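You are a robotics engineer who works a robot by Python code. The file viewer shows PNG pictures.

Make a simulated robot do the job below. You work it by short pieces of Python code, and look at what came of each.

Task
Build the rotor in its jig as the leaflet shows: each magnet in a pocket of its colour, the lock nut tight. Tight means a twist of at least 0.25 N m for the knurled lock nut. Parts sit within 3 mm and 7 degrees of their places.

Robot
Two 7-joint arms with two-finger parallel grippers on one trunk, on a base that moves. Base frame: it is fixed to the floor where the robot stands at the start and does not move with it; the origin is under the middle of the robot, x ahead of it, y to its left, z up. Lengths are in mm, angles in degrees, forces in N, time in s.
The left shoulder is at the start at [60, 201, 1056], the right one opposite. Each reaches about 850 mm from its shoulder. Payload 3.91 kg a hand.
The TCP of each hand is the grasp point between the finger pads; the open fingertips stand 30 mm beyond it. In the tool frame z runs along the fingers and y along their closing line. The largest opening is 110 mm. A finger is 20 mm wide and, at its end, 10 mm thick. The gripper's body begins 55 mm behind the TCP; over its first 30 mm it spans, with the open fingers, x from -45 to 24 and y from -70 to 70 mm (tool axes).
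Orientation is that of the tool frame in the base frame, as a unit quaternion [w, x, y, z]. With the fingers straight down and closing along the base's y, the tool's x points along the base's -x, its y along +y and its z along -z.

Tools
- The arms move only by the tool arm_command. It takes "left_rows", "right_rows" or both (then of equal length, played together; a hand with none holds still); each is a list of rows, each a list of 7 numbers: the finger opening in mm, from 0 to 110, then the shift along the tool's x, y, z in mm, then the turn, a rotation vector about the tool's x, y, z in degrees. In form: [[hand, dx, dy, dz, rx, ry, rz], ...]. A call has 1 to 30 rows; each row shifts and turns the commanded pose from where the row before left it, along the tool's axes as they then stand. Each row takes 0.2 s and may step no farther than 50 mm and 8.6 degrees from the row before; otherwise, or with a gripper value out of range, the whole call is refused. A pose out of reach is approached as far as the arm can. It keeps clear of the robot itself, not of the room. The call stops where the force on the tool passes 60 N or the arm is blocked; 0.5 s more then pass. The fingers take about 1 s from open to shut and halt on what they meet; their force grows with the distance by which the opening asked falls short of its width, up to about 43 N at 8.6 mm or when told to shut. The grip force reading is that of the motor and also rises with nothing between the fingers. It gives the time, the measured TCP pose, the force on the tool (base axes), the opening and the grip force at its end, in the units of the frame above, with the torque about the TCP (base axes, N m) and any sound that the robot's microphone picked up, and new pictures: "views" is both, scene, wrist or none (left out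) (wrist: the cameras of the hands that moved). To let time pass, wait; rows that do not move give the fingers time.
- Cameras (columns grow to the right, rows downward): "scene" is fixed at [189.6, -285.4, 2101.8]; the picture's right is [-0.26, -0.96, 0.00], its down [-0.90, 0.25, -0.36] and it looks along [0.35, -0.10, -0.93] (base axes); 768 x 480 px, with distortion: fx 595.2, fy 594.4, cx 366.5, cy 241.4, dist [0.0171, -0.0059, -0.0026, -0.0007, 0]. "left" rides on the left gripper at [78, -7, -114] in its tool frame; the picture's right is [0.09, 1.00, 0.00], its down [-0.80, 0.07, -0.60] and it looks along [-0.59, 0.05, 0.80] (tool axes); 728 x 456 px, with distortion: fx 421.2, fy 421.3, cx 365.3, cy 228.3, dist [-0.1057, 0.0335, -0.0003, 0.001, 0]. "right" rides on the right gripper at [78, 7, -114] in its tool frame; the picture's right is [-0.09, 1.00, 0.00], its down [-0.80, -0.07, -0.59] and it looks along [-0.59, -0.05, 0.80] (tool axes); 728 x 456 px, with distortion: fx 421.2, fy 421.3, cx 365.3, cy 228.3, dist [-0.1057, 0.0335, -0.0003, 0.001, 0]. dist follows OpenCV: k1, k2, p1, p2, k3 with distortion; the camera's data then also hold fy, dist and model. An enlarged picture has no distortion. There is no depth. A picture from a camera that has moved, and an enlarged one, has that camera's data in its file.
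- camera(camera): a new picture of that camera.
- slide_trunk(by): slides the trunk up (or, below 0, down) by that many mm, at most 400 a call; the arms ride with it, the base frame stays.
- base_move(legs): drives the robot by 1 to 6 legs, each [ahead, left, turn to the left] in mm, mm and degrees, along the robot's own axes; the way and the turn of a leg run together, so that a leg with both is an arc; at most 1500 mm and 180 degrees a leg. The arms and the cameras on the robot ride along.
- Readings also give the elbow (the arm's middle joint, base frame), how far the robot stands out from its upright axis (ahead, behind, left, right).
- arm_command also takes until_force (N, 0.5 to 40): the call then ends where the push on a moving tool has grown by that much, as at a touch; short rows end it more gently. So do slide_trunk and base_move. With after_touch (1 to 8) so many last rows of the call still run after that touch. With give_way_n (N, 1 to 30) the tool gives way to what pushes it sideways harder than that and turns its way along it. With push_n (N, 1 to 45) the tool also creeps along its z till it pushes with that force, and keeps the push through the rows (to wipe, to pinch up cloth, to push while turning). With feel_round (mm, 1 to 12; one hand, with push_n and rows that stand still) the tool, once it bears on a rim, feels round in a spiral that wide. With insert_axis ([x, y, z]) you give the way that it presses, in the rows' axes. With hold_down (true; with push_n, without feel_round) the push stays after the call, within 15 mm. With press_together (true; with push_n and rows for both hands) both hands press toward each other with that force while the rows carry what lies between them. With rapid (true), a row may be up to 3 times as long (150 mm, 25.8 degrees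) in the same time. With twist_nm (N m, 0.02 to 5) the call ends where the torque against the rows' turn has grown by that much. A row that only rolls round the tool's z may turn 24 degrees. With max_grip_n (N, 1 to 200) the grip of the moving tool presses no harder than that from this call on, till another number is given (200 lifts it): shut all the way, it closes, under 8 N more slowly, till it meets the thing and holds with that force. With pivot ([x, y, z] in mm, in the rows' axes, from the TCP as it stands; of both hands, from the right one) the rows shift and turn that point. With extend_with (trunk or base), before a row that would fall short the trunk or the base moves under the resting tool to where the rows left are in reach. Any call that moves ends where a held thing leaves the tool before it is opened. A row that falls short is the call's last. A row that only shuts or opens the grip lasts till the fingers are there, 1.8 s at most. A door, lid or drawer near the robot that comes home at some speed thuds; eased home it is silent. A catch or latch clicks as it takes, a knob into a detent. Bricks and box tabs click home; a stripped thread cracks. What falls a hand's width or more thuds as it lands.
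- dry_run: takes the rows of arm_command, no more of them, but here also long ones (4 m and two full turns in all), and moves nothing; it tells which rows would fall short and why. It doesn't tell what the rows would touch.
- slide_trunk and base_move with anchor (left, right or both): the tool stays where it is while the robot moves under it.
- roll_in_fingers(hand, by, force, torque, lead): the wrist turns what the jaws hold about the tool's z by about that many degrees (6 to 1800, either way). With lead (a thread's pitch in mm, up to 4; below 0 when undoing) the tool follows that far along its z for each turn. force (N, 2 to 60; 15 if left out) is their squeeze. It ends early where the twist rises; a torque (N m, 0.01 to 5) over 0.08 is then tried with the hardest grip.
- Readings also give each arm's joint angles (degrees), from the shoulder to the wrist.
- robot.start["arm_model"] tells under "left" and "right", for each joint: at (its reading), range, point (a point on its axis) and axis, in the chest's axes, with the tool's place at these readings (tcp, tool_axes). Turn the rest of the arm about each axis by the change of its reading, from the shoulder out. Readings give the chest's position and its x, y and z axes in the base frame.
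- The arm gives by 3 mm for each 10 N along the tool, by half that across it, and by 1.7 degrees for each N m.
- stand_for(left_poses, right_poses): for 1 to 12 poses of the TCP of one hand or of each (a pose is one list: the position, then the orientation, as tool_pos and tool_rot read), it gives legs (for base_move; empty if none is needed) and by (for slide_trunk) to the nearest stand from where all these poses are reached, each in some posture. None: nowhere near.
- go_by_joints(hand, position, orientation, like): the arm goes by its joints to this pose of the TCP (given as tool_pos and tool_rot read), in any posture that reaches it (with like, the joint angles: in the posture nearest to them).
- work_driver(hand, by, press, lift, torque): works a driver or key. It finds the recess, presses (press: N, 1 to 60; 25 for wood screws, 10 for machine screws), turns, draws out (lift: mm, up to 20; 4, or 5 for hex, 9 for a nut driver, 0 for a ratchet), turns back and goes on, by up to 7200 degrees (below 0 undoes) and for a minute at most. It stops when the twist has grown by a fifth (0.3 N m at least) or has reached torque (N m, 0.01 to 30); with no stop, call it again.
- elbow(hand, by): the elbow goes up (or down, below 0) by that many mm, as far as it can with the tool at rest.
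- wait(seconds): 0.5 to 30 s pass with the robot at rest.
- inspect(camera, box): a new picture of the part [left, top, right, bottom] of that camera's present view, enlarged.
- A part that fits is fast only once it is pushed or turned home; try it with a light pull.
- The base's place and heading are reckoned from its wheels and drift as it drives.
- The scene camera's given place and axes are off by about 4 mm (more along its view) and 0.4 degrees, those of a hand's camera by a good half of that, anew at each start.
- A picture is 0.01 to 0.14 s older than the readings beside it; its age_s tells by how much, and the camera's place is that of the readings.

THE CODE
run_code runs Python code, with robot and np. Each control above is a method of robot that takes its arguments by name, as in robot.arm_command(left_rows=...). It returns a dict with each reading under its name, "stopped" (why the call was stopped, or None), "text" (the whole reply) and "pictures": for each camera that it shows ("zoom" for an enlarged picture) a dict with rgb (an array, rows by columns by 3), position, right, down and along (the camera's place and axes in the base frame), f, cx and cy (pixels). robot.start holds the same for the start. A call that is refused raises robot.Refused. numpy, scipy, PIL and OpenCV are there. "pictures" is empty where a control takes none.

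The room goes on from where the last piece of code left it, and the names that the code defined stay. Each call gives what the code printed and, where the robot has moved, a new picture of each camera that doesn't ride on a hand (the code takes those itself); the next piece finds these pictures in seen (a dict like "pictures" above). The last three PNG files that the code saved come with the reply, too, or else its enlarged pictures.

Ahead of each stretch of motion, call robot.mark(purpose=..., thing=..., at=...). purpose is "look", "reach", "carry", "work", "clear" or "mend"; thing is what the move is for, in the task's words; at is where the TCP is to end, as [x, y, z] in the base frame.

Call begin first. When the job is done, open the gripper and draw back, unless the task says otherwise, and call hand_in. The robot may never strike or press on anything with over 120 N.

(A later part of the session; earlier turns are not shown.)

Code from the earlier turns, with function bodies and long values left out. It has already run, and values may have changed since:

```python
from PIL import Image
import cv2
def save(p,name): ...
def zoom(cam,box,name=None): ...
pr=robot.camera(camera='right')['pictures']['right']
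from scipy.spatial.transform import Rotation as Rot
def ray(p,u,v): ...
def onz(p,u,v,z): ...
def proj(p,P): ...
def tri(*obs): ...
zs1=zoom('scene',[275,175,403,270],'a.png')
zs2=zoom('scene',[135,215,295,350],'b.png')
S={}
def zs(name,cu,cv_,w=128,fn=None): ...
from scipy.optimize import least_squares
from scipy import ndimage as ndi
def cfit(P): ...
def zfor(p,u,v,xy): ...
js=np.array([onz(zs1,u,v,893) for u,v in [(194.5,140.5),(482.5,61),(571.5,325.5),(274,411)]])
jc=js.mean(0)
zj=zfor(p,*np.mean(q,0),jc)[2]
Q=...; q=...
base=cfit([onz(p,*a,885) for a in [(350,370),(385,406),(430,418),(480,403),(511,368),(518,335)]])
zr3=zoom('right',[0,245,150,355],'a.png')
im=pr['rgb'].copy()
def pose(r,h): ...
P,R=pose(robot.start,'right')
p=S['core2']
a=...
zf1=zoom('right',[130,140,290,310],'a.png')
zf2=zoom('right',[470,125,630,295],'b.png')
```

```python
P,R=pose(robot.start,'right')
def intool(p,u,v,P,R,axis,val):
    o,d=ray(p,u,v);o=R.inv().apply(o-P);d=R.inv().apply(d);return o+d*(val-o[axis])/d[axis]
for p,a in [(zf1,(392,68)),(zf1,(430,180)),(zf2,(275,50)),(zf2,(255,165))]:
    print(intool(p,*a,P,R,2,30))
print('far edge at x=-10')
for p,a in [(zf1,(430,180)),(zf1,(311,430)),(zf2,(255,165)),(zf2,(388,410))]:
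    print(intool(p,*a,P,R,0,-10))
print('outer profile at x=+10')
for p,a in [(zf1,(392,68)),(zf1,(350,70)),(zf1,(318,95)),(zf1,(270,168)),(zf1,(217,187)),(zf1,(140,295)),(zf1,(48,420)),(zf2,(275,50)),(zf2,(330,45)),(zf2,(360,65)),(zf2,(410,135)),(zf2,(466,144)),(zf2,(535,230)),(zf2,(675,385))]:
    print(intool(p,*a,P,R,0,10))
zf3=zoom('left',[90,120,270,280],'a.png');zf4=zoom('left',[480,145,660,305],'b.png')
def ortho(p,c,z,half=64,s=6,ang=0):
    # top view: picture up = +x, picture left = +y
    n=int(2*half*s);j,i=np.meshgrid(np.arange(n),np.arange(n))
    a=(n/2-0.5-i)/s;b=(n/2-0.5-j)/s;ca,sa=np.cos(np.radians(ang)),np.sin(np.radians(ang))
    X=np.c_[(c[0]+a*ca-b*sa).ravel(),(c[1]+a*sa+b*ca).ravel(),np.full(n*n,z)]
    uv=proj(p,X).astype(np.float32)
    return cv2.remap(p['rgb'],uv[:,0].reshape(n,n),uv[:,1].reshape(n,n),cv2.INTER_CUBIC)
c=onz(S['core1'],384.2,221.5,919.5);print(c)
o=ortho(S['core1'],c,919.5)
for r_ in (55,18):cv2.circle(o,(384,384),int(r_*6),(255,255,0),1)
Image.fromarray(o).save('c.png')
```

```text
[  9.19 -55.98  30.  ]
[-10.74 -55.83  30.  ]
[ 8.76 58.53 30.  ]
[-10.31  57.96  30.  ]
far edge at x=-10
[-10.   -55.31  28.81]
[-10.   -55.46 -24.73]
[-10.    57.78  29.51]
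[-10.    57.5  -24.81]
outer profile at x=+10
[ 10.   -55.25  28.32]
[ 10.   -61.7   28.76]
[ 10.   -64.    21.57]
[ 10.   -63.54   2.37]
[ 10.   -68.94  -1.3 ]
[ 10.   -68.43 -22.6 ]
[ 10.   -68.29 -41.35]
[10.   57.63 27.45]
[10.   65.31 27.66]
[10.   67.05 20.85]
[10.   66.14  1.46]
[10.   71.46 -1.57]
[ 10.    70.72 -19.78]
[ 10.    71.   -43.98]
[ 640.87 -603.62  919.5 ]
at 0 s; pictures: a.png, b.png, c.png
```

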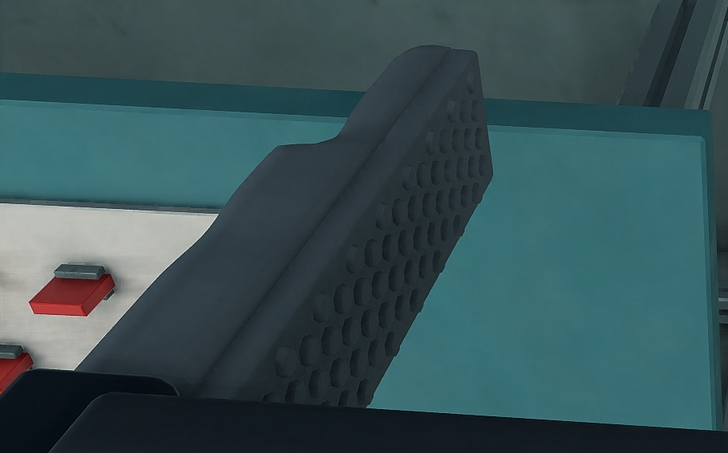

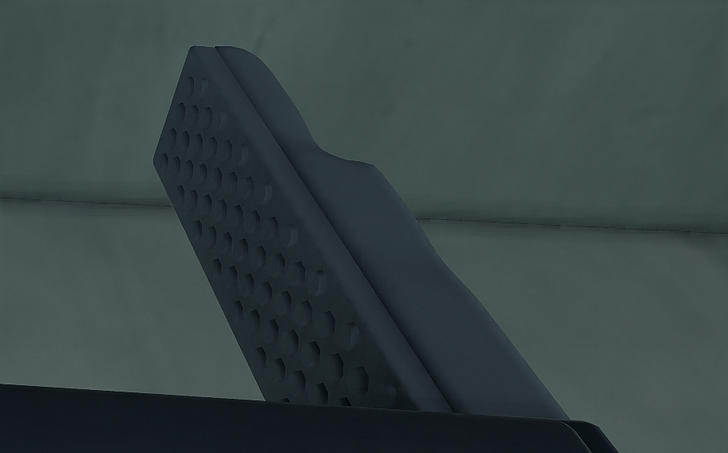

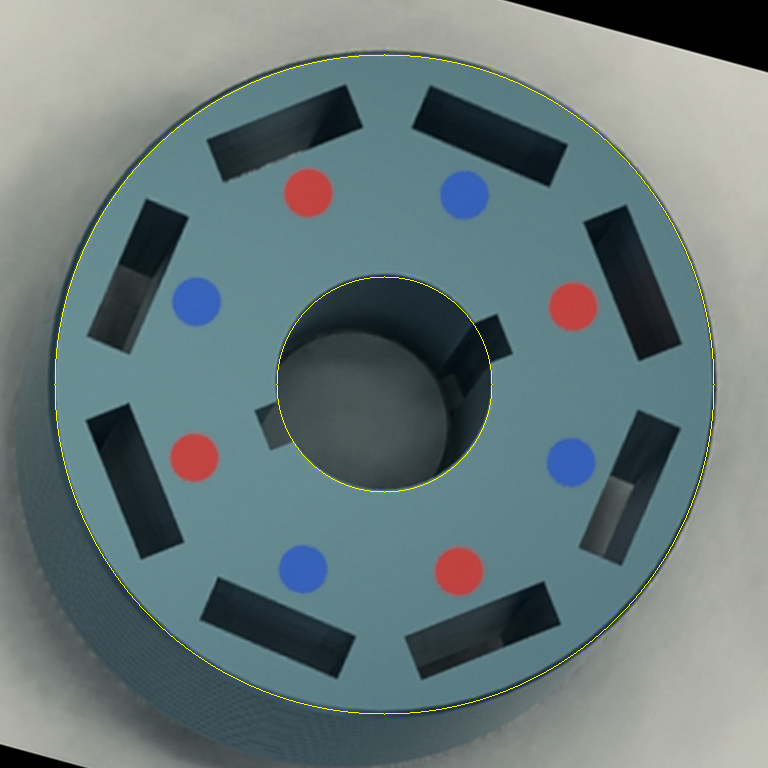

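```python
def circ(p,c,z,r,n=90):
    t=np.linspace(0,2*np.pi,n);return proj(p,np.c_[c[0]+r*np.cos(t),c[1]+r*np.sin(t),np.full(n,z)])
def draw(im,uv,col=(255,255,0),closed=False):
    cv2.polylines(im,[np.round(np.array(uv)*16).astype(np.int32)],closed,col,1,cv2.LINE_AA,4)
def fitzr(p,c,pts,z0):
    f=lambda x:[np.linalg.norm(onz(p,*a,x[0])[:2]-c[:2])-x[1] for a in pts]
    s=least_squares(f,[z0,20]);return s.x,np.abs(s.fun).max()
p=S['shaft'];c=np.array([847.19,-131.99])
for n,pts,z0 in [('top outer',[(254,92),(303,131),(353,85),(303,45)],1030),
  ('thread top',[(275,150),(300,179),(330,186),(365,172),(385,135)],1000),
  ('thread bottom',[(287,190),(310,215),(345,222),(385,203),(405,160)],990),
  ('body top',[(290,205),(315,227),(350,232),(392,210),(414,165)],985),
  ('body bottom',[(345,305),(370,326),(400,331),(440,318),(463,280)],920),
  ('collar top',[(306,285),(330,335),(400,362),(470,332),(498,272)],920),
  ('collar bottom',[(340,355),(400,377),(470,352),(503,295)],910)]:
    print(n,fitzr(p,c,pts,z0))
for z in (975,980,985,990):
    a=onz(p,277,189,z);b=onz(p,416,152,z);print(z,(a+b)/2,np.linalg.norm(a-b),np.degrees(np.arctan2(*(a-b)[1::-1])))
for z in (915,920,925):
    a=onz(p,333,302,z);b=onz(p,469,266,z);print(z,(a+b)/2,np.linalg.norm(a-b),np.degrees(np.arctan2(*(a-b)[1::-1])))
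c1=onz(S['core1'],384.2,221.5,919.5);c2=onz(S['core2'],397.7,221.5,919.5);print(c1,c2)
for z in (895,900,905,910,915,920):
    d1=cfit([onz(S['disc1'],*a,z) for a in [(191,230),(378,65),(579,240),(390,407)]]);d2=cfit([onz(S['disc2'],*a,z) for a in [(196,222),(372,67),(579,245),(395,400)]])
    print(z,d1,d2,np.degrees(np.arctan2(*(d1[0]-c1[:2])[::-1])),np.degrees(np.arctan2(*(d2[0]-c2[:2])[::-1])))
save(S['nut'],'a.png')
zs('mags',230,250,80,'b.png')
```

```text
top outer (array([1032.06,   12.54]), np.float64(0.47665551214605806))
thread top (array([1005.8 ,   14.38]), np.float64(0.2514815326986657))
thread bottom (array([989.4 ,  16.13]), np.float64(0.4529902761927431))
body top (array([986.23,  17.46]), np.float64(0.5673266345149663))
body bottom (array([925.12,  17.01]), np.float64(0.3482160750806145))
collar top (array([924.56,  26.04]), np.float64(0.821372038135415))
collar bottom (array([915.43,  26.05]), np.float64(0.16969477200563787))
975 [ 854.36 -130.13  975.  ] 37.71947069591265 91.8063124833685
980 [ 851.41 -130.81  980.  ] 37.552096402799805 91.80631248336879
985 [ 848.46 -131.5   985.  ] 37.38472210968695 91.80631248336856
990 [ 845.51 -132.19  990.  ] 37.2173478165741 91.80631248336869
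915 [ 850.6  -130.29  915.  ] 38.50369404178229 91.53392394522268
920 [ 847.81 -130.95  920.  ] 38.34147760244212 91.5339239452225
925 [ 845.03 -131.6   925.  ] 38.179261163101955 91.53392394522263
[ 640.87 -603.62  919.5 ] [ 645.92 -765.99  919.5 ]
895 (array([ 794.42, -600.14]), np.float64(55.54981736482065), np.float64(0.03621667790443072)) (array([ 799.47, -762.97]), np.float64(55.52697528112592), np.float64(0.011028014658109478)) 1.2974405000335034 1.1262460899382838
900 (array([ 791.91, -598.84]), np.float64(55.31966399490592), np.float64(0.036066625377439536)) (array([ 796.95, -760.99]), np.float64(55.29691655025763), np.float64(0.010982323513536963)) 1.8132445688838943 1.8951780431107617
905 (array([ 789.41, -597.54]), np.float64(55.089510624975894), np.float64(0.035916572850497964)) (array([ 794.42, -759.01]), np.float64(55.066857819404284), np.float64(0.010936632368912376)) 2.3461420335444614 2.6895563919353482
910 (array([ 786.9 , -596.23]), np.float64(54.859357255047364), np.float64(0.035766520323566746)) (array([ 791.89, -757.03]), np.float64(54.83679908853846), np.float64(0.010890941224303969)) 2.896899961281297 3.510344509987942
915 (array([ 784.39, -594.93]), np.float64(54.62920388512886), np.float64(0.03561646779659747)) (array([ 789.37, -755.05]), np.float64(54.60674035767495), np.float64(0.010845250079767764)) 3.466324483088876 4.358527481456249
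920 (array([ 781.89, -593.62]), np.float64(54.39905051519911), np.float64(0.03546641526965704)) (array([ 786.84, -753.07]), np.float64(54.376681626813756), np.float64(0.010799558935138284)) 4.055262534539858 5.235109159434192
at 0 s; pictures: a.png, b.png
```

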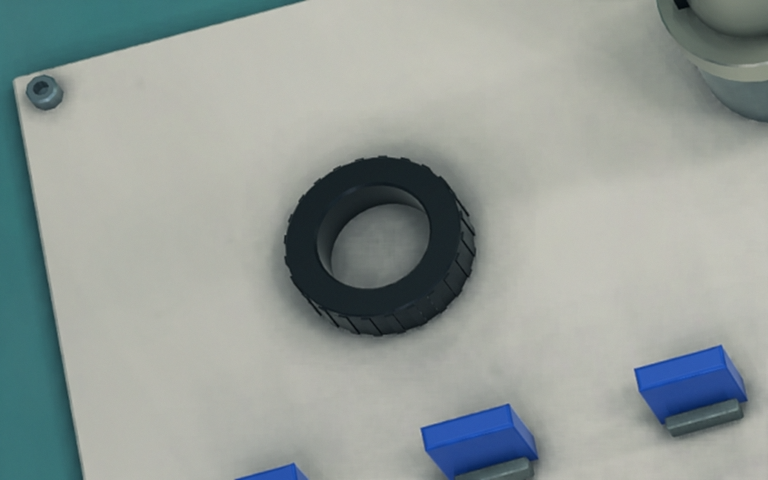

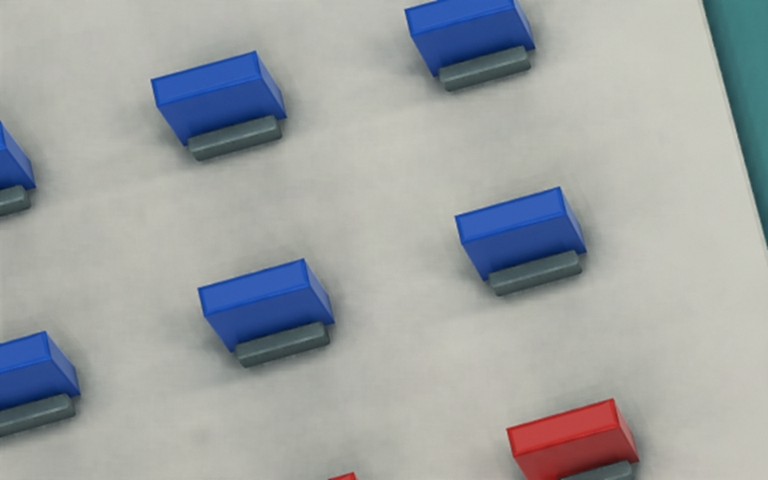

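```python
AM=robot.start['arm_model']
def fk(h,q,full=False):
    m=AM[h];Rr=np.eye(3);t=np.zeros(3);pts=[]
    for i in range(7):
        a=np.array(m['axis'][i]);a=a/np.linalg.norm(a);p0=np.array(m['point'][i])
        pts.append(Rr@p0+t)
        Ri=Rot.from_rotvec(a*np.radians(q[i]-m['at'][i])).as_matrix()
        t=t+Rr@(p0-Ri@p0);Rr=Rr@Ri
    P=Rr@np.array(m['tcp'])+t;R=Rr@np.array(m['tool_axes']).T
    return (P,R,pts) if full else (P,R)
def ik(h,P,R,q0,chest):
    rg=np.array(AM[h]['range']);mid=rg.mean(1);hw=(rg[:,1]-rg[:,0])/2
    def f(q):
        p,r=fk(h,q);return np.r_[p+chest-P,200*Rot.from_matrix(r.T@R.as_matrix()).as_rotvec(),0.5*((q-mid)/hw)**3,0.002*(q-q0)]
    s=least_squares(f,np.clip(q0,rg[:,0]+1,rg[:,1]-1),bounds=(rg[:,0],rg[:,1]))
    return s.x,np.linalg.norm(s.fun[:6])
R0=Rot.from_quat([0,1,0,0])
def Rd(yaw=0,tilt=0):
    # fingers down; yaw about the vertical (0: camera on the robot's side); tilt>0 leans the body away from the camera side
    return Rot.from_euler('z',yaw,degrees=True)*R0*Rot.from_euler('y',tilt,degrees=True)
def quat(R): q=R.as_quat();return [float(q[3]),float(q[0]),float(q[1]),float(q[2])]
print(Rd(-90,20).as_matrix())
p=S['mags']
Q=np.array([onz(p,*a,911) for a in [(455.5,216),(561,187),(568,214),(462.5,243)]]);print(Q.mean(0),[np.linalg.norm(Q[i]-Q[i-1]) for i in range(4)])
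for u,v in [(186,119),(280,93),(374,67),(468,41),(201,198),(296,171),(392,145),(486,118),(216,279),(313,251),(410,224),(505,196),(232,361),(330.5,332),(428.5,304),(525.5,276)]: print(onz(zs2,u,v,911)[:2],end=' ')
print()
print('nut',cfit([onz(S['nut'],*a,899) for a in [(285,245),(380,156),(463,232),(370,317)]]),cfit([onz(S['nut'],*a,899) for a in [(316,243),(378,185),(430,232),(370,289)]]))
print(zfor(S['nut'],388,204,onz(S['nut'],378,185,899)))
for n,a,b in [('disc1',(312,252.5),(456.5,213.5)),('disc2',(345.5,282.5),(428,178))]:
    A=onz(S[n],*a,899.5);B=onz(S[n],*b,899.5);print(n,(A+B)/2,np.linalg.norm(A-B),np.degrees(np.arctan2(*(A-B)[1::-1])))
for base in [(200,-350),(240,-350)]:
  for zt in (0,90):
    chest=np.array([base[0],base[1],1054.5+zt]);print(base,zt)
    for h,n,P,R in [('left','shaft up',[847,-132,1090],Rd(0)),('left','nut',[805,-15,918],Rd(0)),('left','mag near',[587,-153,930],Rd(0)),('left','jig up',[708,-363,1100],Rd(0)),('left','jig-90',[708,-408,1000],Rd(-90)),('left','jig+90',[708,-320,1000],Rd(90)),
       ('right','disc1',[792,-630,920],Rd(-90,20)),('right','jig up',[708,-390,1090],Rd(-90,20)),('right','jig dn',[708,-390,950],Rd(-90,20)),('right','disc2',[797,-780,920],Rd(-50)),('right','core1',[641,-620,925],Rd(-70))]:
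        q,e=ik(h,np.array(P),R,np.array(AM[h]['at']),chest);print('  ',h,n,q.round(0),round(e,1))
```

```text
[[-0.    1.   -0.  ]
 [ 0.94  0.    0.34]
 [ 0.34 -0.   -0.94]]
[ 694.18 -151.05  911.  ] [np.float64(6.758605870261363), np.float64(24.082152009461318), np.float64(6.771306160088827), np.float64(24.038024674852924)]
[739.34  22.64] [741.08 -34.62] [742.85 -92.44] [ 744.63 -150.82] [686.97  21.18] [688.91 -35.94] [690.09 -94.1 ] [ 692.23 -151.77] [634.87  19.94] [636.84 -37.6 ] [638.21 -95.6 ] [ 640.52 -153.14] [583.53  18.26] [585.57 -39.38] [587.11 -97.23] [ 588.82 -155.09] 
nut (array([811.71, -14.24]), np.float64(24.371233763709963), np.float64(0.06393306388980079)) (array([811.55, -13.9 ]), np.float64(15.662343856564512), np.float64(0.02758623500367307))
[826.47 -16.8  887.29]
disc1 [ 792.36 -598.87  899.5 ] 43.62975682026465 91.49028556266978
disc2 [ 797.58 -761.22  899.5 ] 43.76791598637392 127.18907059649014
(200, -350) 0
   left shaft up [ -9.  57. -11.  24. -11. 100.   1.] 0.0
   left nut [  9.  51.  -3.  59. -19.  68.  -4.] 0.0
   left mag near [ -3.  22.   4. 118. -30.  46.  28.] 0.0
   left jig up [-36.  44.  -6.  62. -13.  85.  33.] 0.0
   left jig-90 [-29.  52.   9.  68. -24.  74. -46.] 0.0
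   left jig+90 [-46.  48. -35.  79.   7.  66. 106.] 0.0
   right disc1 [11. 49. -2. 62.  2. 68. 76.] 0.0
   right jig up [-27.  33. -12.  76.   7.  71. 105.] 0.0
   right jig dn [-25.  43. -15.  88.  13.  51.  95.] 0.0
   right disc2 [ 18.  52.  -5.  50. -16.  72.  34.] 0.0
   right core1 [ -3.  27. -12. 105. -20.  47.  76.] 0.0
(200, -350) 90
   left shaft up [ -6.  56.  -7.  42. -14.  83.   4.] 0.0
   left nut [ 13.  59.  -1.  60. -22.  58.  -2.] 0.0
   left mag near [ -5.  36.  -6. 120. -35.  29.  32.] 0.0
   left jig up [-31.  47.  -2.  73. -17.  71.  37.] 0.0
   left jig-90 [-23.  59.  12.  73. -31.  63. -41.] 0.0
   left jig+90 [-44.  56. -36.  84.  13.  54. 102.] 0.0
   right disc1 [14. 58. -3. 63.  3. 59. 73.] 0.0
   right jig up [-26.  38. -15.  85.  11.  58.  99.] 0.0
   right jig dn [-21.  52. -15.  90.  18.  40.  87.] 0.0
   right disc2 [ 21.  59.  -3.  52. -18.  62.  35.] 0.0
   right core1 [ -6.  40. -21. 107. -12.  32.  69.] 0.0
(240, -350) 0
   left shaft up [-11.  46. -11.  46. -12.  90.   4.] 0.0
   left nut [ 11.  44.  -1.  71. -21.  62.  -2.] 0.0
   left mag near [ -2.  18.   5. 125. -32.  44.  31.] 0.0
   left jig up [-37.  38.  -4.  72. -14.  82.  38.] 0.0
   left jig-90 [-29.  48.  12.  78. -26.  70. -40.] 0.0
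   left jig+90 [-52.  44. -38.  88.   7.  63. 107.] 0.0
   right disc1 [11. 43. -4. 74.  3. 63. 74.] 0.0
   right jig up [-31.  27. -13.  86.   6.  68. 107.] 0.0
   right jig dn [-28.  38. -17.  98.  14.  46.  95.] 0.0
   right disc2 [ 19.  45.  -4.  64. -17.  65.  35.] 0.0
   right core1 [ -3.  22. -11. 114. -23.  45.  79.] 0.0
(240, -350) 90
   left shaft up [ -6.  47.  -5.  58. -16.  76.   7.] 0.0
   left nut [ 15.  53.  -0.  73. -25.  52.   0.] 0.0
   left mag near [ -9.  34. -11. 128. -37.  24.  35.] 0.0
   left jig up [-32.  42.   0.  83. -19.  68.  41.] 0.0
   left jig-90 [-24.  55.  15.  83. -34.  60. -35.] 0.0
   left jig+90 [-50.  53. -39.  93.  15.  50. 101.] 0.0
   right disc1 [14. 52. -5. 75.  5. 53. 70.] 0.0
   right jig up [-30.  33. -16.  95.  11.  54. 100.] 0.0
   right jig dn [-23.  49. -16. 100.  21.  35.  85.] 0.0
   right disc2 [ 22.  53.  -3.  65. -19.  55.  36.] 0.0
   right core1 [ -9.  37. -25. 115. -11.  27.  68.] 0.0
at 0 s; pictures: none, as the robot has not moved
```

```python
robot.mark(purpose='reach',thing='shaft',at=[533,-28,1220])
r=robot.base_move(legs=[[218,-352,0]]);print(r['text']);last=r
pl=robot.camera(camera='left')['pictures']['left']; save(pl,'a.png')
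pr=robot.camera(camera='right')['pictures']['right']; save(pr,'b.png')
```

```text
t: 2.8
left_tool_pos: [530.4, -22.8, 1220.1]
left_tool_rot: [-0.001, 0.001, 1.0, -0.001]
left_wrist_force: [0.6, -0.6, 0.0]
left_wrist_torque: [-0.01, 0.0, 0.01]
left_width: 110.0
left_gripper_force: 0.0
left_joint angles: [7.0, -9.0, 7.9, 88.6, -19.1, 100.1, -2.6]
left_elbow: [221.5, -36.7, 1373.4]
right_tool_pos: [578.3, -602.2, 1151.6]
right_tool_rot: [0.001, 0.003, 1.0, 0.0]
right_wrist_force: [0.2, 0.0, 0.6]
right_wrist_torque: [0.0, 0.02, 0.02]
right_width: 110.0
right_gripper_force: 0.1
right_joint angles: [7.3, -0.2, 17.1, 96.9, -19.8, 87.0, 11.6]
right_elbow: [270.4, -666.7, 1374.3]
trunk travel left (down, up): [-500.0, 90.0]
robot x, y, heading: [215.6, -347.8, -0.2]
stands out: [411.0, 287.0, 394.0, 384.0]
chest position: [213.9, -346.1, 1056.8]
chest axes: [[1.0, -0.0033, -0.001], [0.0033, 1.0, 0.0001], [0.001, -0.0001, 1.0]]
at 3 s; pictures: scene, a.png, b.png
```

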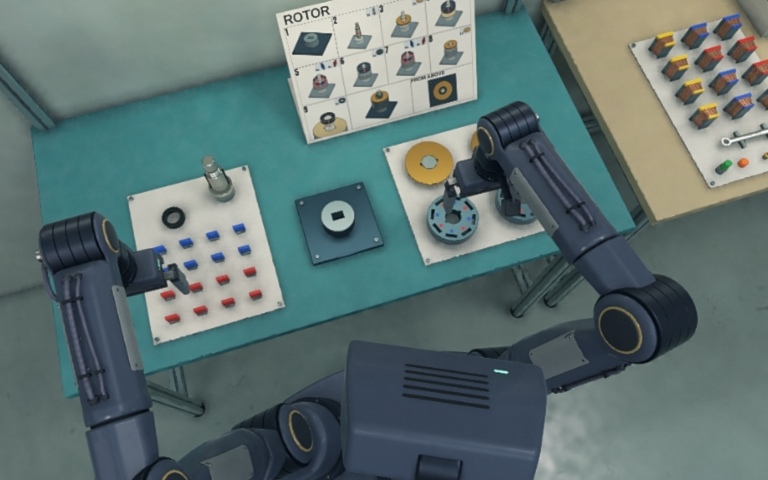

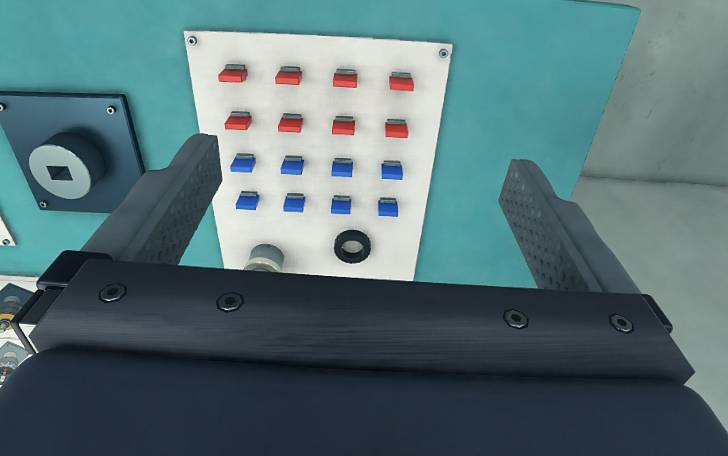

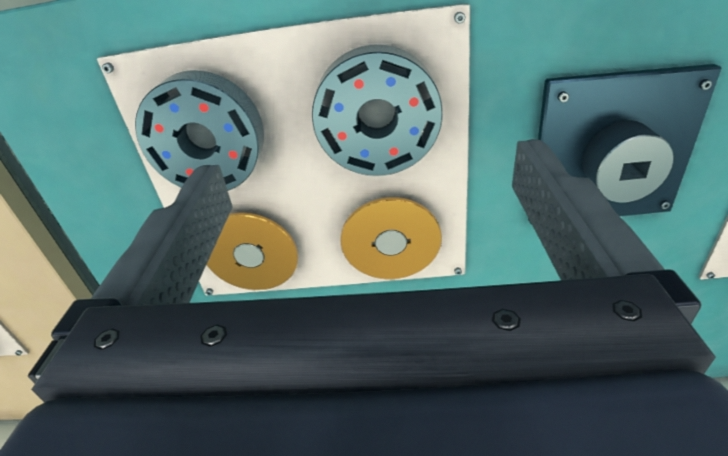

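```python
import time;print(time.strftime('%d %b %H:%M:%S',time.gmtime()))
def strip(p): return {k:v for k,v in p.items() if k!='rgb'}
def zoomat(cam,p,X,half,fn=None):
    # enlarged picture round the world point X, showing +-half mm
    uv=proj(p,X)[0];dep=(np.array(X)-p['position'])@p['along'];hh=max(half*p['f']/dep,p['rgb'].shape[0]/16)
    H,W=p['rgb'].shape[:2];ww=hh*W/H
    hh=min(hh,H/2);ww=min(ww,W/2)
    u=np.clip(uv[0],ww,W-ww);v=np.clip(uv[1],hh,H-hh)
    return zoom(cam,[float(u-ww),float(v-hh),float(u+ww),float(v+hh)],fn)
def o2w(c,z,half,s,j,i,ang=0):
    n=int(2*half*s);a=(n/2-0.5-i)/s;b=(n/2-0.5-j)/s;ca,sa=np.cos(np.radians(ang)),np.sin(np.radians(ang))
    return np.array([c[0]+a*ca-b*sa,c[1]+a*sa+b*ca,z])
sc=seen['scene']
LM={}
for n,uv,z in [('jFL',(307.5,201.5),893),('jFR',(358,187.5),893),('jNR',(374,234),893),('jNL',(321.5,249),893)]: pass
for n,X in zip(['jFL','jFR','jNR','jNL'],js):LM[n]=X.copy()
LM['mNR']=onz(zs2,611.5,313.5,890);LM['mNL']=onz(zs2,177.5,441,890)
LM['mFR']=onz(S['shaft'],590,144,890);LM['mFL']=onz(S['nut'],42,88,890)
LM['cFL']=onz(S['disc1'],55,131,890);LM['cFR']=onz(S['disc2'],535,4,890);LM['cNR']=onz(S['core2'],716,409,890);LM['cNL']=onz(sc,428,261.5,890)
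tiles=[]
for cam,p in [('scene',sc),('left',pl),('right',pr)]:
    row=[]
    for n,X in LM.items():
        uv=proj(p,X)[0];H,W=p['rgb'].shape[:2]
        if 0<uv[0]<W and 0<uv[1]<H:
            z=zoomat(cam,p,X,16);o=ortho(z,X,X[2],16,4)
        else:o=np.zeros((128,128,3),np.uint8)
        o=o.copy();cv2.putText(o,n,(2,12),0,0.45,(255,255,0));row.append(o)
    tiles.append(np.vstack([np.hstack(row[:6]),np.hstack(row[6:])]))
Image.fromarray(np.vstack(tiles)).save('a.png');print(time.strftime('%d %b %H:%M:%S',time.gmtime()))
```

```text
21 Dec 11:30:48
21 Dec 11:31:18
at 3 s; pictures: a.png
```

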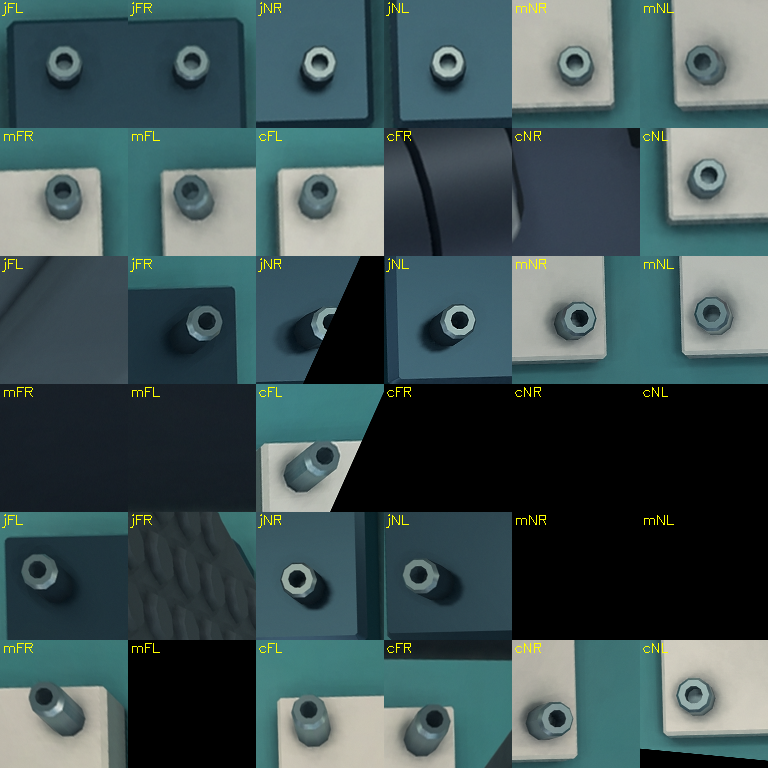

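```python
OBS=[]  # (cam, view id, landmark, picture data, u, v)
def find_screw(z,X,half=16,s=8):
    o=ortho(z,X,X[2],half,s);g=cv2.cvtColor(o,cv2.COLOR_RGB2GRAY).astype(np.float32);g=np.log(g+8)
    k=int(4*s);yy,xx=np.mgrid[-k:k+1,-k:k+1]/s;rr=np.hypot(xx,yy)
    T=np.where(rr<2.05,-1,1).astype(np.float32);M=((rr<3.2)).astype(np.float32)
    T=(T-(T*M).sum()/M.sum())*M
    res=cv2.filter2D(g,-1,T/np.abs(T).sum()*2)
    res[:k]=res[-k:]=-9;res[:,:k]=res[:,-k:]=-9
    i,j=np.unravel_index(res.argmax(),res.shape);sc_=res[i,j]
    di=0.5*(res[i-1,j]-res[i+1,j])/(res[i-1,j]-2*res[i,j]+res[i+1,j]);dj=0.5*(res[i,j-1]-res[i,j+1])/(res[i,j-1]-2*res[i,j]+res[i,j+1])
    W=o2w(X,X[2],half,s,j+dj,i+di);o=o.copy();cv2.circle(o,(int(j),int(i)),int(2.1*s),(255,255,0),1)
    return W,sc_,cv2.resize(o,(128,128),interpolation=cv2.INTER_AREA)
def sheet(tiles,fn,n=6):
    tiles=list(tiles)
    while len(tiles)%n:tiles.append(np.zeros_like(tiles[0]))
    Image.fromarray(np.vstack([np.hstack(tiles[i:i+n]) for i in range(0,len(tiles),n)])).save(fn)
def obs_screws(cam,vid,p,names,half=14):
    tiles=[]
    for n in names:
        X=LM[n];z=zoomat(cam,p,X,half+4);W,s_,t=find_screw(z,X,half)
        OBS.append((cam,vid,n,strip(z),*proj(z,W)[0]));cv2.putText(t,n+' %.2f'%s_,(2,12),0,0.45,(255,255,0));tiles.append(t)
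    return tiles
def dots(z,c,zt,half=50,s=6):
    o=ortho(z,c,zt,half,s).astype(float);out=[]
    for col,m in (('r',o[...,0]-(o[...,1]+o[...,2])/2),('b',o[...,2]-o[...,1]*0.75-o[...,0]*0.25)):
        m=ndi.gaussian_filter(m,1.0);bg=np.median(m);th=(bg+np.percentile(m,99.3))/2
        lab,n=ndi.label(m>th)
        for k in range(1,n+1):
            A=(lab==k).sum()/s/s
            if 42<A<60:
                i,j=ndi.center_of_mass(lab==k);out.append((col,o2w(c,zt,half,s,j,i),A))
    return out
for n,c,a0 in (('c1',c1,-68.3),('c2',c2,61.6)):
    for k in range(8):LM['%s_%d'%(n,k)]=c+34*np.array([np.cos(np.radians(a0+45*k)),np.sin(np.radians(a0+45*k)),0])
def obs_dots(cam,vid,z,n):
    c=np.mean([LM['%s_%d'%(n,k)] for k in range(8)],0);cnt=0
    for col,W,A in dots(z,c,c[2]):
        ks=[k for k in range(8) if (k%2==0)==(col=='r')];k=min(ks,key=lambda k:np.linalg.norm(LM['%s_%d'%(n,k)]-W))
        if np.linalg.norm(LM['%s_%d'%(n,k)]-W)<14:OBS.append((cam,vid,'%s_%d'%(n,k),strip(z),*proj(z,W)[0]));cnt+=1
    return cnt
t=obs_screws('scene',0,sc,['jFL','jFR','jNR','jNL','mNR','mNL','mFR','mFL','cFL','cNL'])
W,_,tt=find_screw(S['core2'],LM['cNR'],12);OBS.append(('scene',0,'cNR',strip(S['core2']),*proj(S['core2'],W)[0]));t.append(tt)
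t+=obs_screws('left',1,pl,['jFR','jNL','mNR','mNL','cFL'])
t+=obs_screws('right',1,pr,['jFL','jNR','jNL','mFR','cFL','cFR','cNR','cNL'])
sheet(t,'a.png')
print(obs_dots('scene',0,S['core1'],'c1'),obs_dots('scene',0,S['core2'],'c2'))
zc1=zoomat('right',pr,c1,68,'b.png');zc2=zoomat('right',pr,c2,68,'c.png')
print(obs_dots('right',1,zc1,'c1'),obs_dots('right',1,zc2,'c2'))
```

```text
8 8
8 6
at 3 s; pictures: a.png, b.png, c.png
```

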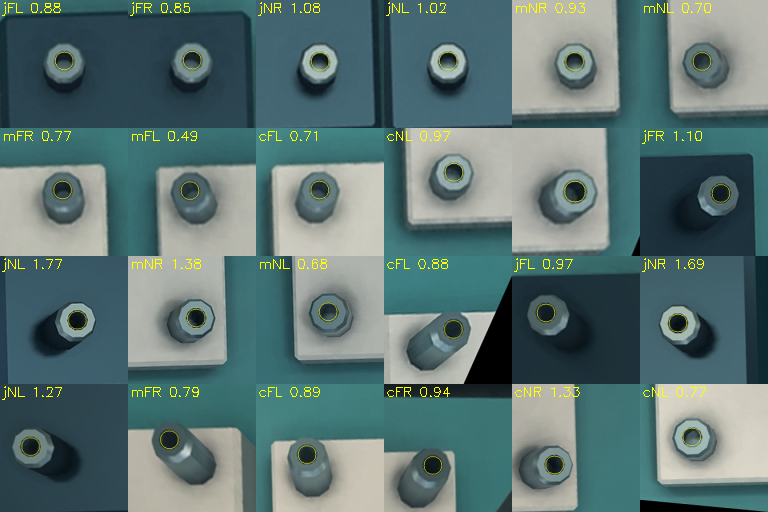

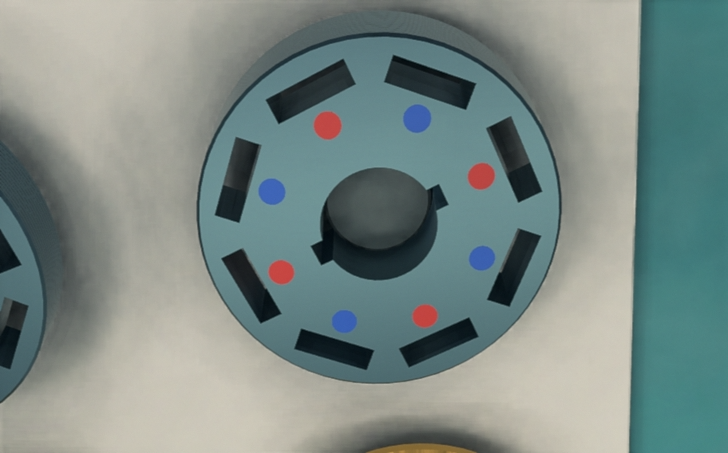

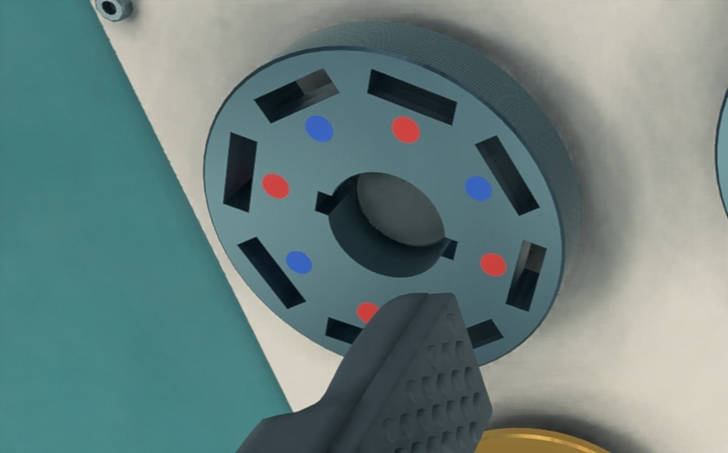

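```python
CAL={'scene':np.zeros(6),'left':np.zeros(6),'right':np.zeros(6)}
def corr(p,c,v=None):
    M=np.array([p['right'],p['down'],p['along']]).T;U,_,Vt=np.linalg.svd(M);M=U@Vt
    if v is not None:c=c+v
    M2=M@Rot.from_rotvec(np.radians(c[3:])).as_matrix()
    q=dict(p);q['position']=np.array(p['position'])+M@c[:3];q['right'],q['down'],q['along']=M2.T;return q
def zgroup(n):
    if n[0]=='j' and len(n)==3:return 'zj'
    if n[0] in 'mc' and len(n)==3 and n[1] in 'NF':return 'zt'
    if n[:3] in('c1_','c2_'):return 'zc'
    if n.startswith('mag'):return 'zm'
    if n.startswith('k1_'):return 'zk1'
    if n.startswith('k2_'):return 'zk2'
    return 'z'+n
EXTRA=[]
def bundle(verbose=True,sv=(0.25,0.04)):
    names=sorted({o[2] for o in OBS});groups=sorted({zgroup(n) for n in names});views=sorted({(o[0],o[1]) for o in OBS if o[0]!='scene'})
    x0=np.r_[CAL['scene'],CAL['left'],CAL['right'],np.zeros(6*len(views)),np.ravel([LM[n][:2] for n in names]),[np.mean([LM[n][2] for n in names if zgroup(n)==g]) for g in groups]]
    nv=18+6*len(views)
    Ms=[];ps=[];xy=[];ci=[];vi=[];li=[];sg=[]
    for cam,vid,n,p,u,v in OBS:
        M=np.array([p['right'],p['down'],p['along']]).T;U,_,Vt=np.linalg.svd(M);Ms.append(U@Vt);ps.append(p['position'])
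        d=np.linalg.solve(M,ray(p,u,v)[1]);xy.append(d[:2]/d[2]);ci.append(['scene','left','right'].index(cam));vi.append(views.index((cam,vid)) if cam!='scene' else len(views));li.append(names.index(n));sg.append(0.00012 if cam=='scene' else 0.0003)
    Ms,ps,xy,ci,vi,li,sg=map(np.array,(Ms,ps,xy,ci,vi,li,sg));gi=np.array([groups.index(zgroup(n)) for n in names])
    def un(x):
        C=x[:18].reshape(3,6);V=np.vstack([x[18:nv].reshape(-1,6),np.zeros(6)]);L=np.c_[x[nv:nv+2*len(names)].reshape(-1,2),x[nv+2*len(names):][gi]];return C,V,L
    def f(x):
        C,V,L=un(x);c=C[ci]+V[vi]
        a=np.einsum('nji,nj->ni',Ms,L[li]-ps)-c[:,:3];a=Rot.from_rotvec(np.radians(c[:,3:])).inv().apply(a)
        e=(a[:,:2]/a[:,2:]-xy)/sg[:,None]
        pri=np.r_[C[0,:3]/7,C[0,3:]/0.5,C[1,:3]/2,C[1,3:]/0.25,C[2,:3]/2,C[2,3:]/0.25,(V[:-1,:3]/sv[0]).ravel(),(V[:-1,3:]/sv[1]).ravel()]
        return np.r_[e.ravel(),pri,*[g(C) for g in EXTRA]]
    s=least_squares(f,x0,loss='soft_l1',f_scale=2.0);C,V,L=un(s.x)
    cov=np.linalg.pinv(s.jac.T@s.jac);sd=np.sqrt(np.diag(cov))
    for i,k in enumerate(['scene','left','right']):CAL[k]=C[i].copy()
    for n,X in zip(names,L):LM[n]=X
    global VIEW;VIEW={v:V[i] for i,v in enumerate(views)}
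    e=s.fun[:2*len(OBS)].reshape(-1,2)
    if verbose:
        for i,k in enumerate(['scene','left','right']):print(k,C[i],'sd',sd[6*i:6*i+6])
        print('rms',np.sqrt((e**2).mean()),'worst',[(OBS[i][:3],e[i].round(1)) for i in np.argsort(-np.abs(e).max(1))[:3]])
        print(dict(zip(groups,zip(s.x[-len(groups):].round(2),sd[-len(groups):].round(2)))))
        for v in views:print(v,VIEW[v])
bundle()
for n in LM:
    if '_' not in n:print(n,LM[n])
for n in('c1','c2'):print(n,cfit([LM['%s_%d'%(n,k)] for k in range(8)]))
Pl,Rl=pose(robot.start,'left')
for p,a in [(zf3,(478,52)),(zf3,(493,174)),(zf4,(191,47)),(zf4,(153,161))]:print(intool(p,*a,Pl,Rl,2,30),intool(corr(p,CAL['left']),*a,Pl,Rl,2,30))
P,R=pose(robot.start,'right')
for p,a in [(zf1,(392,68)),(zf1,(430,180)),(zf2,(275,50)),(zf2,(255,165))]:print(intool(p,*a,P,R,2,30),intool(corr(p,CAL['right']),*a,P,R,2,30))
```

```text
scene [ 0.18 -0.33  4.85 -0.07  0.01  0.2 ] sd [3.46 2.66 4.04 0.12 0.16 0.15]
left [ 0.44  0.9  -1.1   0.09  0.02 -0.02] sd [1.88 1.67 1.59 0.18 0.13 0.16]
right [-0.4  -0.75  0.76 -0.13 -0.2  -0.2 ] sd [1.88 1.64 1.63 0.1  0.11 0.13]
rms 0.16916313129768262 worst [(('scene', 0, 'cNR'), array([-0.6,  0.2])), (('scene', 0, 'cNL'), array([-0.6, -0.5])), (('left', 1, 'jNL'), array([-0.1,  0.5]))]
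{'zc': (np.float64(926.06), np.float64(2.38)), 'zj': (np.float64(897.48), np.float64(2.49)), 'zt': (np.float64(891.61), np.float64(2.52))}
('left', 1) [ 0.01  0.01 -0.02  0.    0.   -0.  ]
('right', 1) [-0.01 -0.01  0.01 -0.   -0.   -0.  ]
jFL [ 769.81 -295.43  897.48]
jFR [ 773.54 -427.73  897.48]
jNR [ 641.08 -431.18  897.48]
jNL [ 637.53 -298.94  897.48]
mNR [ 559.54 -197.71  891.61]
mNL [552.56  59.67 891.61]
mFR [ 892.31 -188.92  891.61]
mFL [885.24  68.52 891.61]
cFL [ 851.21 -518.95  891.61]
cFR [ 859.75 -831.98  891.61]
cNR [ 576.7  -839.43  891.61]
cNL [ 568.45 -526.42  891.61]
c1 (array([ 636.53, -600.94]), np.float64(33.610720013312516), np.float64(0.010651961520556873))
c2 (array([ 640.88, -761.55]), np.float64(33.624027385681245), np.float64(0.01894498948870585))
[  9.41 -57.26  30.  ] [  8.98 -57.25  30.  ]
[ -9.66 -57.43  30.  ] [-10.24 -57.4   30.  ]
[ 9.4  54.94 30.  ] [ 9.03 55.96 30.  ]
[-9.75 54.88 30.  ] [-10.27  55.89  30.  ]
[  9.19 -55.98  30.  ] [  9.35 -56.77  30.  ]
[-10.74 -55.83  30.  ] [-10.52 -56.62  30.  ]
[ 8.76 58.53 30.  ] [ 9.28 57.08 30.  ]
[-10.31  57.96  30.  ] [-9.65 56.53 30.  ]
at 3 s; pictures: none, as the robot has not moved
```

```python
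def C_(cam,p): return corr(p,CAL[cam])
def cur(h): return pose(last,h)
def make_rows(h,wps,vmax=45.,wmax=8.,acc=14.,blend=40.,start=None,w0=None,endslow=None):
    # wps: list of (position, rotation or None, opening or None[, speed limit]); one flowing path with rounded corners
    P0,R0_=start if start else cur(h);w=GW[h] if w0 is None else w0
    Ps=[P0];Rs=[R0_];Ws=[w];Vs=[]
    for wp in wps:
        Ps.append(np.array(wp[0],float));Rs.append(wp[1] if len(wp)>1 and wp[1] is not None else Rs[-1]);Ws.append(wp[2] if len(wp)>2 and wp[2] is not None else Ws[-1]);Vs.append(wp[3] if len(wp)>3 else vmax)
    n=len(wps);L=[max(np.linalg.norm(Ps[i+1]-Ps[i]),np.degrees((Rs[i].inv()*Rs[i+1]).magnitude())*vmax/wmax,1e-3) for i in range(n)];cs=np.r_[0,np.cumsum(L)]
    def lin(s):
        i=min(max(np.searchsorted(cs,s,'right')-1,0),n-1);t=(s-cs[i])/L[i]
        return Ps[i]+t*(Ps[i+1]-Ps[i]),Rs[i]*Rot.from_rotvec(t*(Rs[i].inv()*Rs[i+1]).as_rotvec()),Ws[i]+t*(Ws[i+1]-Ws[i]),Vs[i]
    def at(s):
        P,R,W,V=lin(s)
        for i in range(1,n):
            b=min(blend,L[i-1]*0.5,L[i]*0.5)
            if abs(s-cs[i])<b:
                t=(s-cs[i]+b)/(2*b);A=lin(cs[i]-b)[0];B=lin(cs[i]+b)[0];P=(1-t)**2*A+2*t*(1-t)*Ps[i]+t*t*B
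        return P,R,W
    g=np.linspace(0,cs[-1],400);ds=g[1];v=np.array([lin(s)[3] for s in g],float);v[0]=v[-1]=min(acc*0.35,v[0],v[-1])
    for i in range(1,400):v[i]=min(v[i],np.sqrt(v[i-1]**2+2*acc*ds))
    for i in range(398,-1,-1):v[i]=min(v[i],np.sqrt(v[i+1]**2+2*acc*ds))
    T=np.r_[0,np.cumsum(ds/((v[1:]+v[:-1])/2))];N=max(int(np.ceil(T[-1])),1)
    rows=[];P,R=P0,R0_
    for k in range(1,N+1):
        P2,R2,W=at(np.interp(T[-1]*k/N,T,g))
        rows.append([float(np.clip(W,0,110)),*map(float,R.inv().apply(P2-P)),*map(float,np.degrees((R.inv()*R2).as_rotvec()))]);P,R=P2,R2
    return rows
GW={'left':110.,'right':110.}
def brief(r,h):
    P,R=pose(r,h);M=R.as_matrix();yaw=np.degrees(np.arctan2(-M[0,1],M[1,1]))
    print(f"t={r['t']} {h} P={P} yaw={yaw:.2f} z={M[:,2]*57.3} F={r[h+'_wrist_force']} T={r[h+'_wrist_torque']} w={r[h+'_width']} g={r[h+'_gripper_force']} stop={r['stopped']}")
    known=('t:','left_','right_','trunk travel','robot x','stands out','chest')
    for l in r['text'].split('\n'):
        if l.strip() and not l.startswith(known):print('   >',l)
def cmd(h,rows,views='none',quiet=False,**kw):
    global last
    for i in range(0,len(rows),30):
        part=rows[i:i+30];r=robot.arm_command(**{h+'_rows':part},views=views if i+30>=len(rows) else 'none',**kw);last=r;GW[h]=part[-1][0]
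        if r['stopped']:break
    if not quiet or r['stopped']:brief(r,h)
    return r
def go(h,wps,views='none',quiet=False,kw={},**k): return cmd(h,make_rows(h,wps,**k),views,quiet,**kw)
def hpic(h,fn=None):
    p=robot.camera(camera=h)['pictures'][h]
    if fn:save(p,fn)
    return p
zt=LM['mNR'][2]
ztl=zoomat('left',pl,[550,-205,887],25,'a.png')
ps=C_('scene',S['shaft'])
for zb in (886,887,888):
    base=cfit([onz(ps,*a,zb) for a in [(350,370),(385,406),(430,418),(480,403),(511,368),(518,335)]]);print(zb,base,zfor(ps,303,83,base[0]))
jc=np.mean([LM[n] for n in('jFL','jFR','jNR','jNL')],0);print(jc,zfor(C_('scene',S['jig']),374.4,212,jc))
zjl=zoomat('left',pl,[*jc[:2],927],45,'b.png');zjr=zoomat('right',pr,[*jc[:2],927],45,'c.png')
```

```text
886 (array([ 845.43, -133.91]), np.float64(24.120391656123466), np.float64(0.3267597069102313)) [ 845.47 -134.07 1034.57]
887 (array([ 844.89, -134.04]), np.float64(24.100480536778996), np.float64(0.3264899703482314)) [ 844.93 -134.2  1035.45]
888 (array([ 844.35, -134.16]), np.float64(24.08056941744886), np.float64(0.32622023378609477)) [ 844.39 -134.32 1036.33]
[ 705.49 -363.32  897.48] [ 705.46 -363.5   925.33]
at 3 s; pictures: a.png, b.png, c.png
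```

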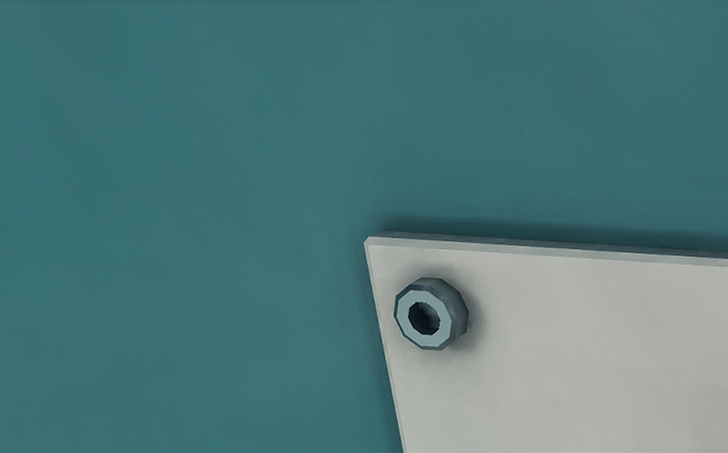

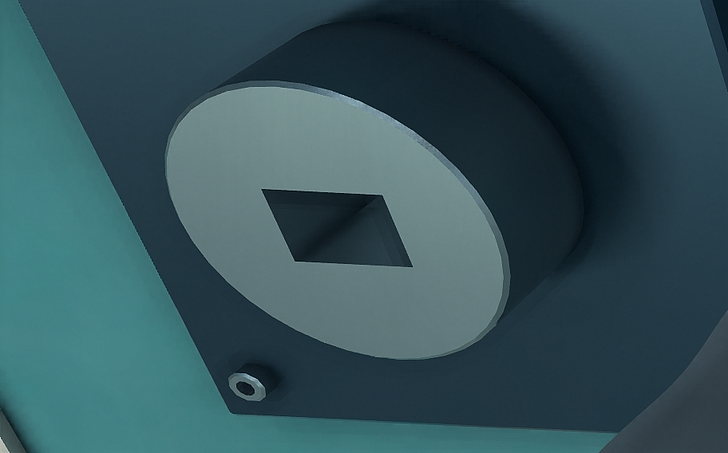

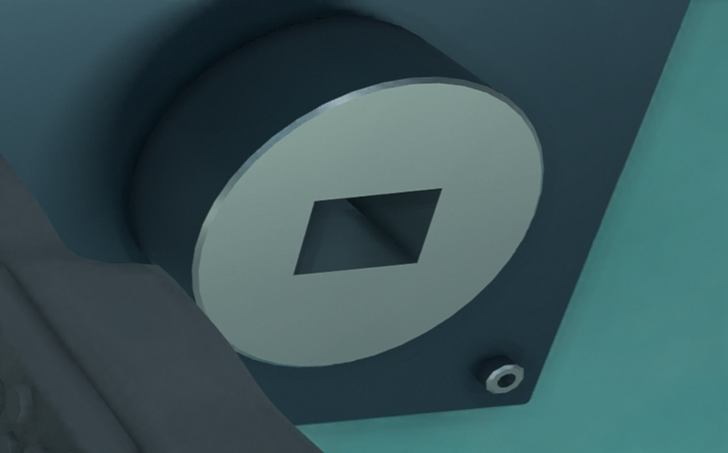

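```python
for n,a,b,c in [('sFL',(317.5,195.5),(413,267),(417.5,262.5)),('sFR',(412.5,168),(295.5,261),(293.5,275)),('sNR',(431.5,229),(261,189),(315,201.5)),('sNL',(336,255.5),(382,195.5),(442.5,188))]:
    print(n,tri((C_('scene',S['jig']),*a),(C_('left',zjl),*b),(C_('right',zjr),*c)))
print('tray corner',onz(C_('left',ztl),371,246,886.6),tri((C_('left',ztl),366,246),(C_('scene',zs2),630,325)))
MG={}
uvs=[(186,119),(280,93),(374,67),(468,41),(201,198),(296,171),(392,145),(486,118),(216,279),(313,251),(410,224),(505,196),(232,361),(330.5,332),(428.5,304),(525.5,276)]
for k,uv in enumerate(uvs):MG[k]=onz(C_('scene',zs2),*uv,913)
ZM1={}
for k in range(16):ZM1[k]=zoomat('left',pl,MG[k]-[0,0,10],26)
zn1=zoomat('left',pl,[809,-16,900],36,'b.png')
def chroma(rgb,col):
    o=rgb.astype(np.float32)+6
    s=o.sum(2)
    return (o[...,0]/s if col=='r' else o[...,2]/s)
def box_pts(c,R,dims):
    # c: centre of the top face; box axes: 0 thickness, 1 width, 2 up
    t,w,hh=dims;V=np.array([[sx*t/2,sy*w/2,sz] for sz in(0,-hh) for sx,sy in((1,1),(1,-1),(-1,-1),(-1,1))]);return c+R.apply(V)
EDG=[(0,1),(1,2),(2,3),(3,0),(4,5),(5,6),(6,7),(7,4),(0,4),(1,5),(2,6),(3,7)]
def sil_samples(p,c,R,dims,zr,n=9):
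    V=box_pts(c,R,dims);uv=proj(p,V);hull=cv2.convexHull(uv.astype(np.float32),returnPoints=False).ravel();out=[];cen=uv.mean(0)
    loc=box_pts(np.zeros(3),Rot.identity(),dims)
    for a,b in zip(hull,np.roll(hull,-1)):
        if (a,b) not in EDG and (b,a) not in EDG:continue
        d=uv[b]-uv[a];nn=np.array([d[1],-d[0]])/np.linalg.norm(d)
        if nn@(uv[a]-cen)<0:nn=-nn
        for t in np.linspace(0.15,0.85,n):
            l=loc[a]+t*(loc[b]-loc[a])
            if zr[0]<=l[2]<=zr[1]:out.append((l/np.array(dims),nn))
    return out
def edge_at(m,uv,nn,rng,minc=0.08):
    ts=np.arange(-rng,rng+0.01,0.5);pts=uv+ts[:,None]*nn
    if pts.min()<1 or pts[:,0].max()>m.shape[1]-2 or pts[:,1].max()>m.shape[0]-2:return None
    v=ndi.map_coordinates(m,[pts[:,1],pts[:,0]],order=1);g=-ndi.gaussian_filter1d(v,2.0,order=1);i=g.argmax()
    if i<2 or i>len(ts)-3 or v[:i].max()-v[i:].min()<minc:return None
    return uv+nn*(ts[i]+0.25*(g[i-1]-g[i+1])/(g[i-1]-2*g[i]+g[i+1]-1e-12))
def sil_obs(p,m,c,R,dims,zr,rng):
    out=[]
    for l,nn in sil_samples(p,c,R,dims,zr):
        e=edge_at(m,proj(p,c+R.apply(l*dims))[0],nn,rng)
        if e is not None:out.append((l,nn,e))
    return out
def sil_res(p,ob,c,R,dims):
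    L=np.array([o[0] for o in ob]);N=np.array([o[1] for o in ob]);E=np.array([o[2] for o in ob])
    sc_=((c-p['position'])@p['along'])/p['f']
    return ((proj(p,c+R.apply(L*dims))-E)*N).sum(1)*sc_
def Rz(a):return Rot.from_euler('z',a,degrees=True)
MD=np.array([6.8,24.,26.])
def fit_mag(k,pics,free_z=True,free_d=False):
    col='b' if k<8 else 'r';ms=[chroma(p['rgb'],col) for p in pics];x=np.r_[MG[k],1.6,MD[:2]]
    for rngmm in (4,2,1):
        obs=[sil_obs(p,m,x[:3],Rz(x[3]),np.r_[x[4:6],26],(-15,0.1),rngmm*p['f']/((x[:3]-p['position'])@p['along'])) for p,m in zip(pics,ms)]
        x0=x.copy()
        f=lambda y:np.r_[np.concatenate([sil_res(p,ob,y[:3],Rz(y[3]),np.r_[y[4:6],26]) for p,ob in zip(pics,obs) if ob]),(y[2]-MG[k][2])*(0.001 if free_z else 30),(y[4:6]-MD[:2])*(0.01 if free_d else 30)]
        s=least_squares(f,x,loss='soft_l1',f_scale=0.15);x=s.x
    return x,np.sqrt(np.mean(s.fun**2))
def drawbox(p,c,R,dims,im=None):
    im=p['rgb'].copy() if im is None else im;uv=proj(p,box_pts(c,R,dims))
    for a,b in EDG:draw(im,[uv[a],uv[b]])
    return im
for k in range(16):
    x,e=fit_mag(k,[C_('scene',zs2),C_('left',ZM1[k])]);print(k,x,round(e,2))
Image.fromarray(drawbox(C_('left',ZM1[k]),x[:3],Rz(x[3]),MD)).save('a.png')
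```

```text
sFL (array([ 714.19, -349.68,  926.24]), [np.float64(0.36753297558421283), np.float64(0.2538329457639174), np.float64(0.1364753263402231)])
sFR (array([ 715.05, -376.33,  926.2 ]), [np.float64(0.3142730117800147), np.float64(0.19996138858897847), np.float64(0.1596442614900879)])
sNR (array([ 696.35, -376.8 ,  926.4 ]), [np.float64(0.30837831923168235), np.float64(0.16207993674883253), np.float64(0.17381009349956447)])
sNL (array([ 695.68, -350.17,  926.32]), [np.float64(0.25686680581524574), np.float64(0.19741051948321833), np.float64(0.08264387196039005)])
tray corner [ 551.72 -205.35  886.6 ] (array([ 551.72, -206.59,  884.95]), [np.float64(0.4239793823802802), np.float64(0.4239793823806398)])
0 [741.38  23.84 910.38   1.26   6.8   24.  ] 0.19
1 [742.8  -34.35 910.69   1.21   6.8   24.  ] 0.07
2 [744.27 -92.5  910.9    1.28   6.8   24.  ] 0.15
3 [ 745.81 -150.62  911.08    1.66    6.8    24.  ] 0.1
4 [689.41  22.5  909.93   1.39   6.8   24.  ] 0.18
5 [690.58 -35.79 910.82   1.22   6.8   24.  ] 0.07
6 [692.13 -93.89 911.04   1.22   6.8   24.  ] 0.15
7 [ 693.69 -152.    911.01    1.84    6.8    24.  ] 0.1
8 [637.14  21.05 910.03   0.96   6.8   24.  ] 0.2
9 [638.42 -37.21 910.9    0.98   6.8   24.  ] 0.08
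10 [640.03 -95.28 910.88   1.19   6.8   24.  ] 0.15
11 [ 641.54 -153.4   911.03    1.79    6.8    24.  ] 0.1
12 [585.13  19.77 909.57   1.     6.8   24.  ] 0.18
13 [586.36 -38.58 910.86   0.95   6.8   24.  ] 0.08
14 [587.89 -96.69 910.99   1.27   6.8   24.  ] 0.16
15 [ 589.45 -154.76  911.04    1.78    6.8    24.  ] 0.11
at 3 s; pictures: b.png, a.png
```

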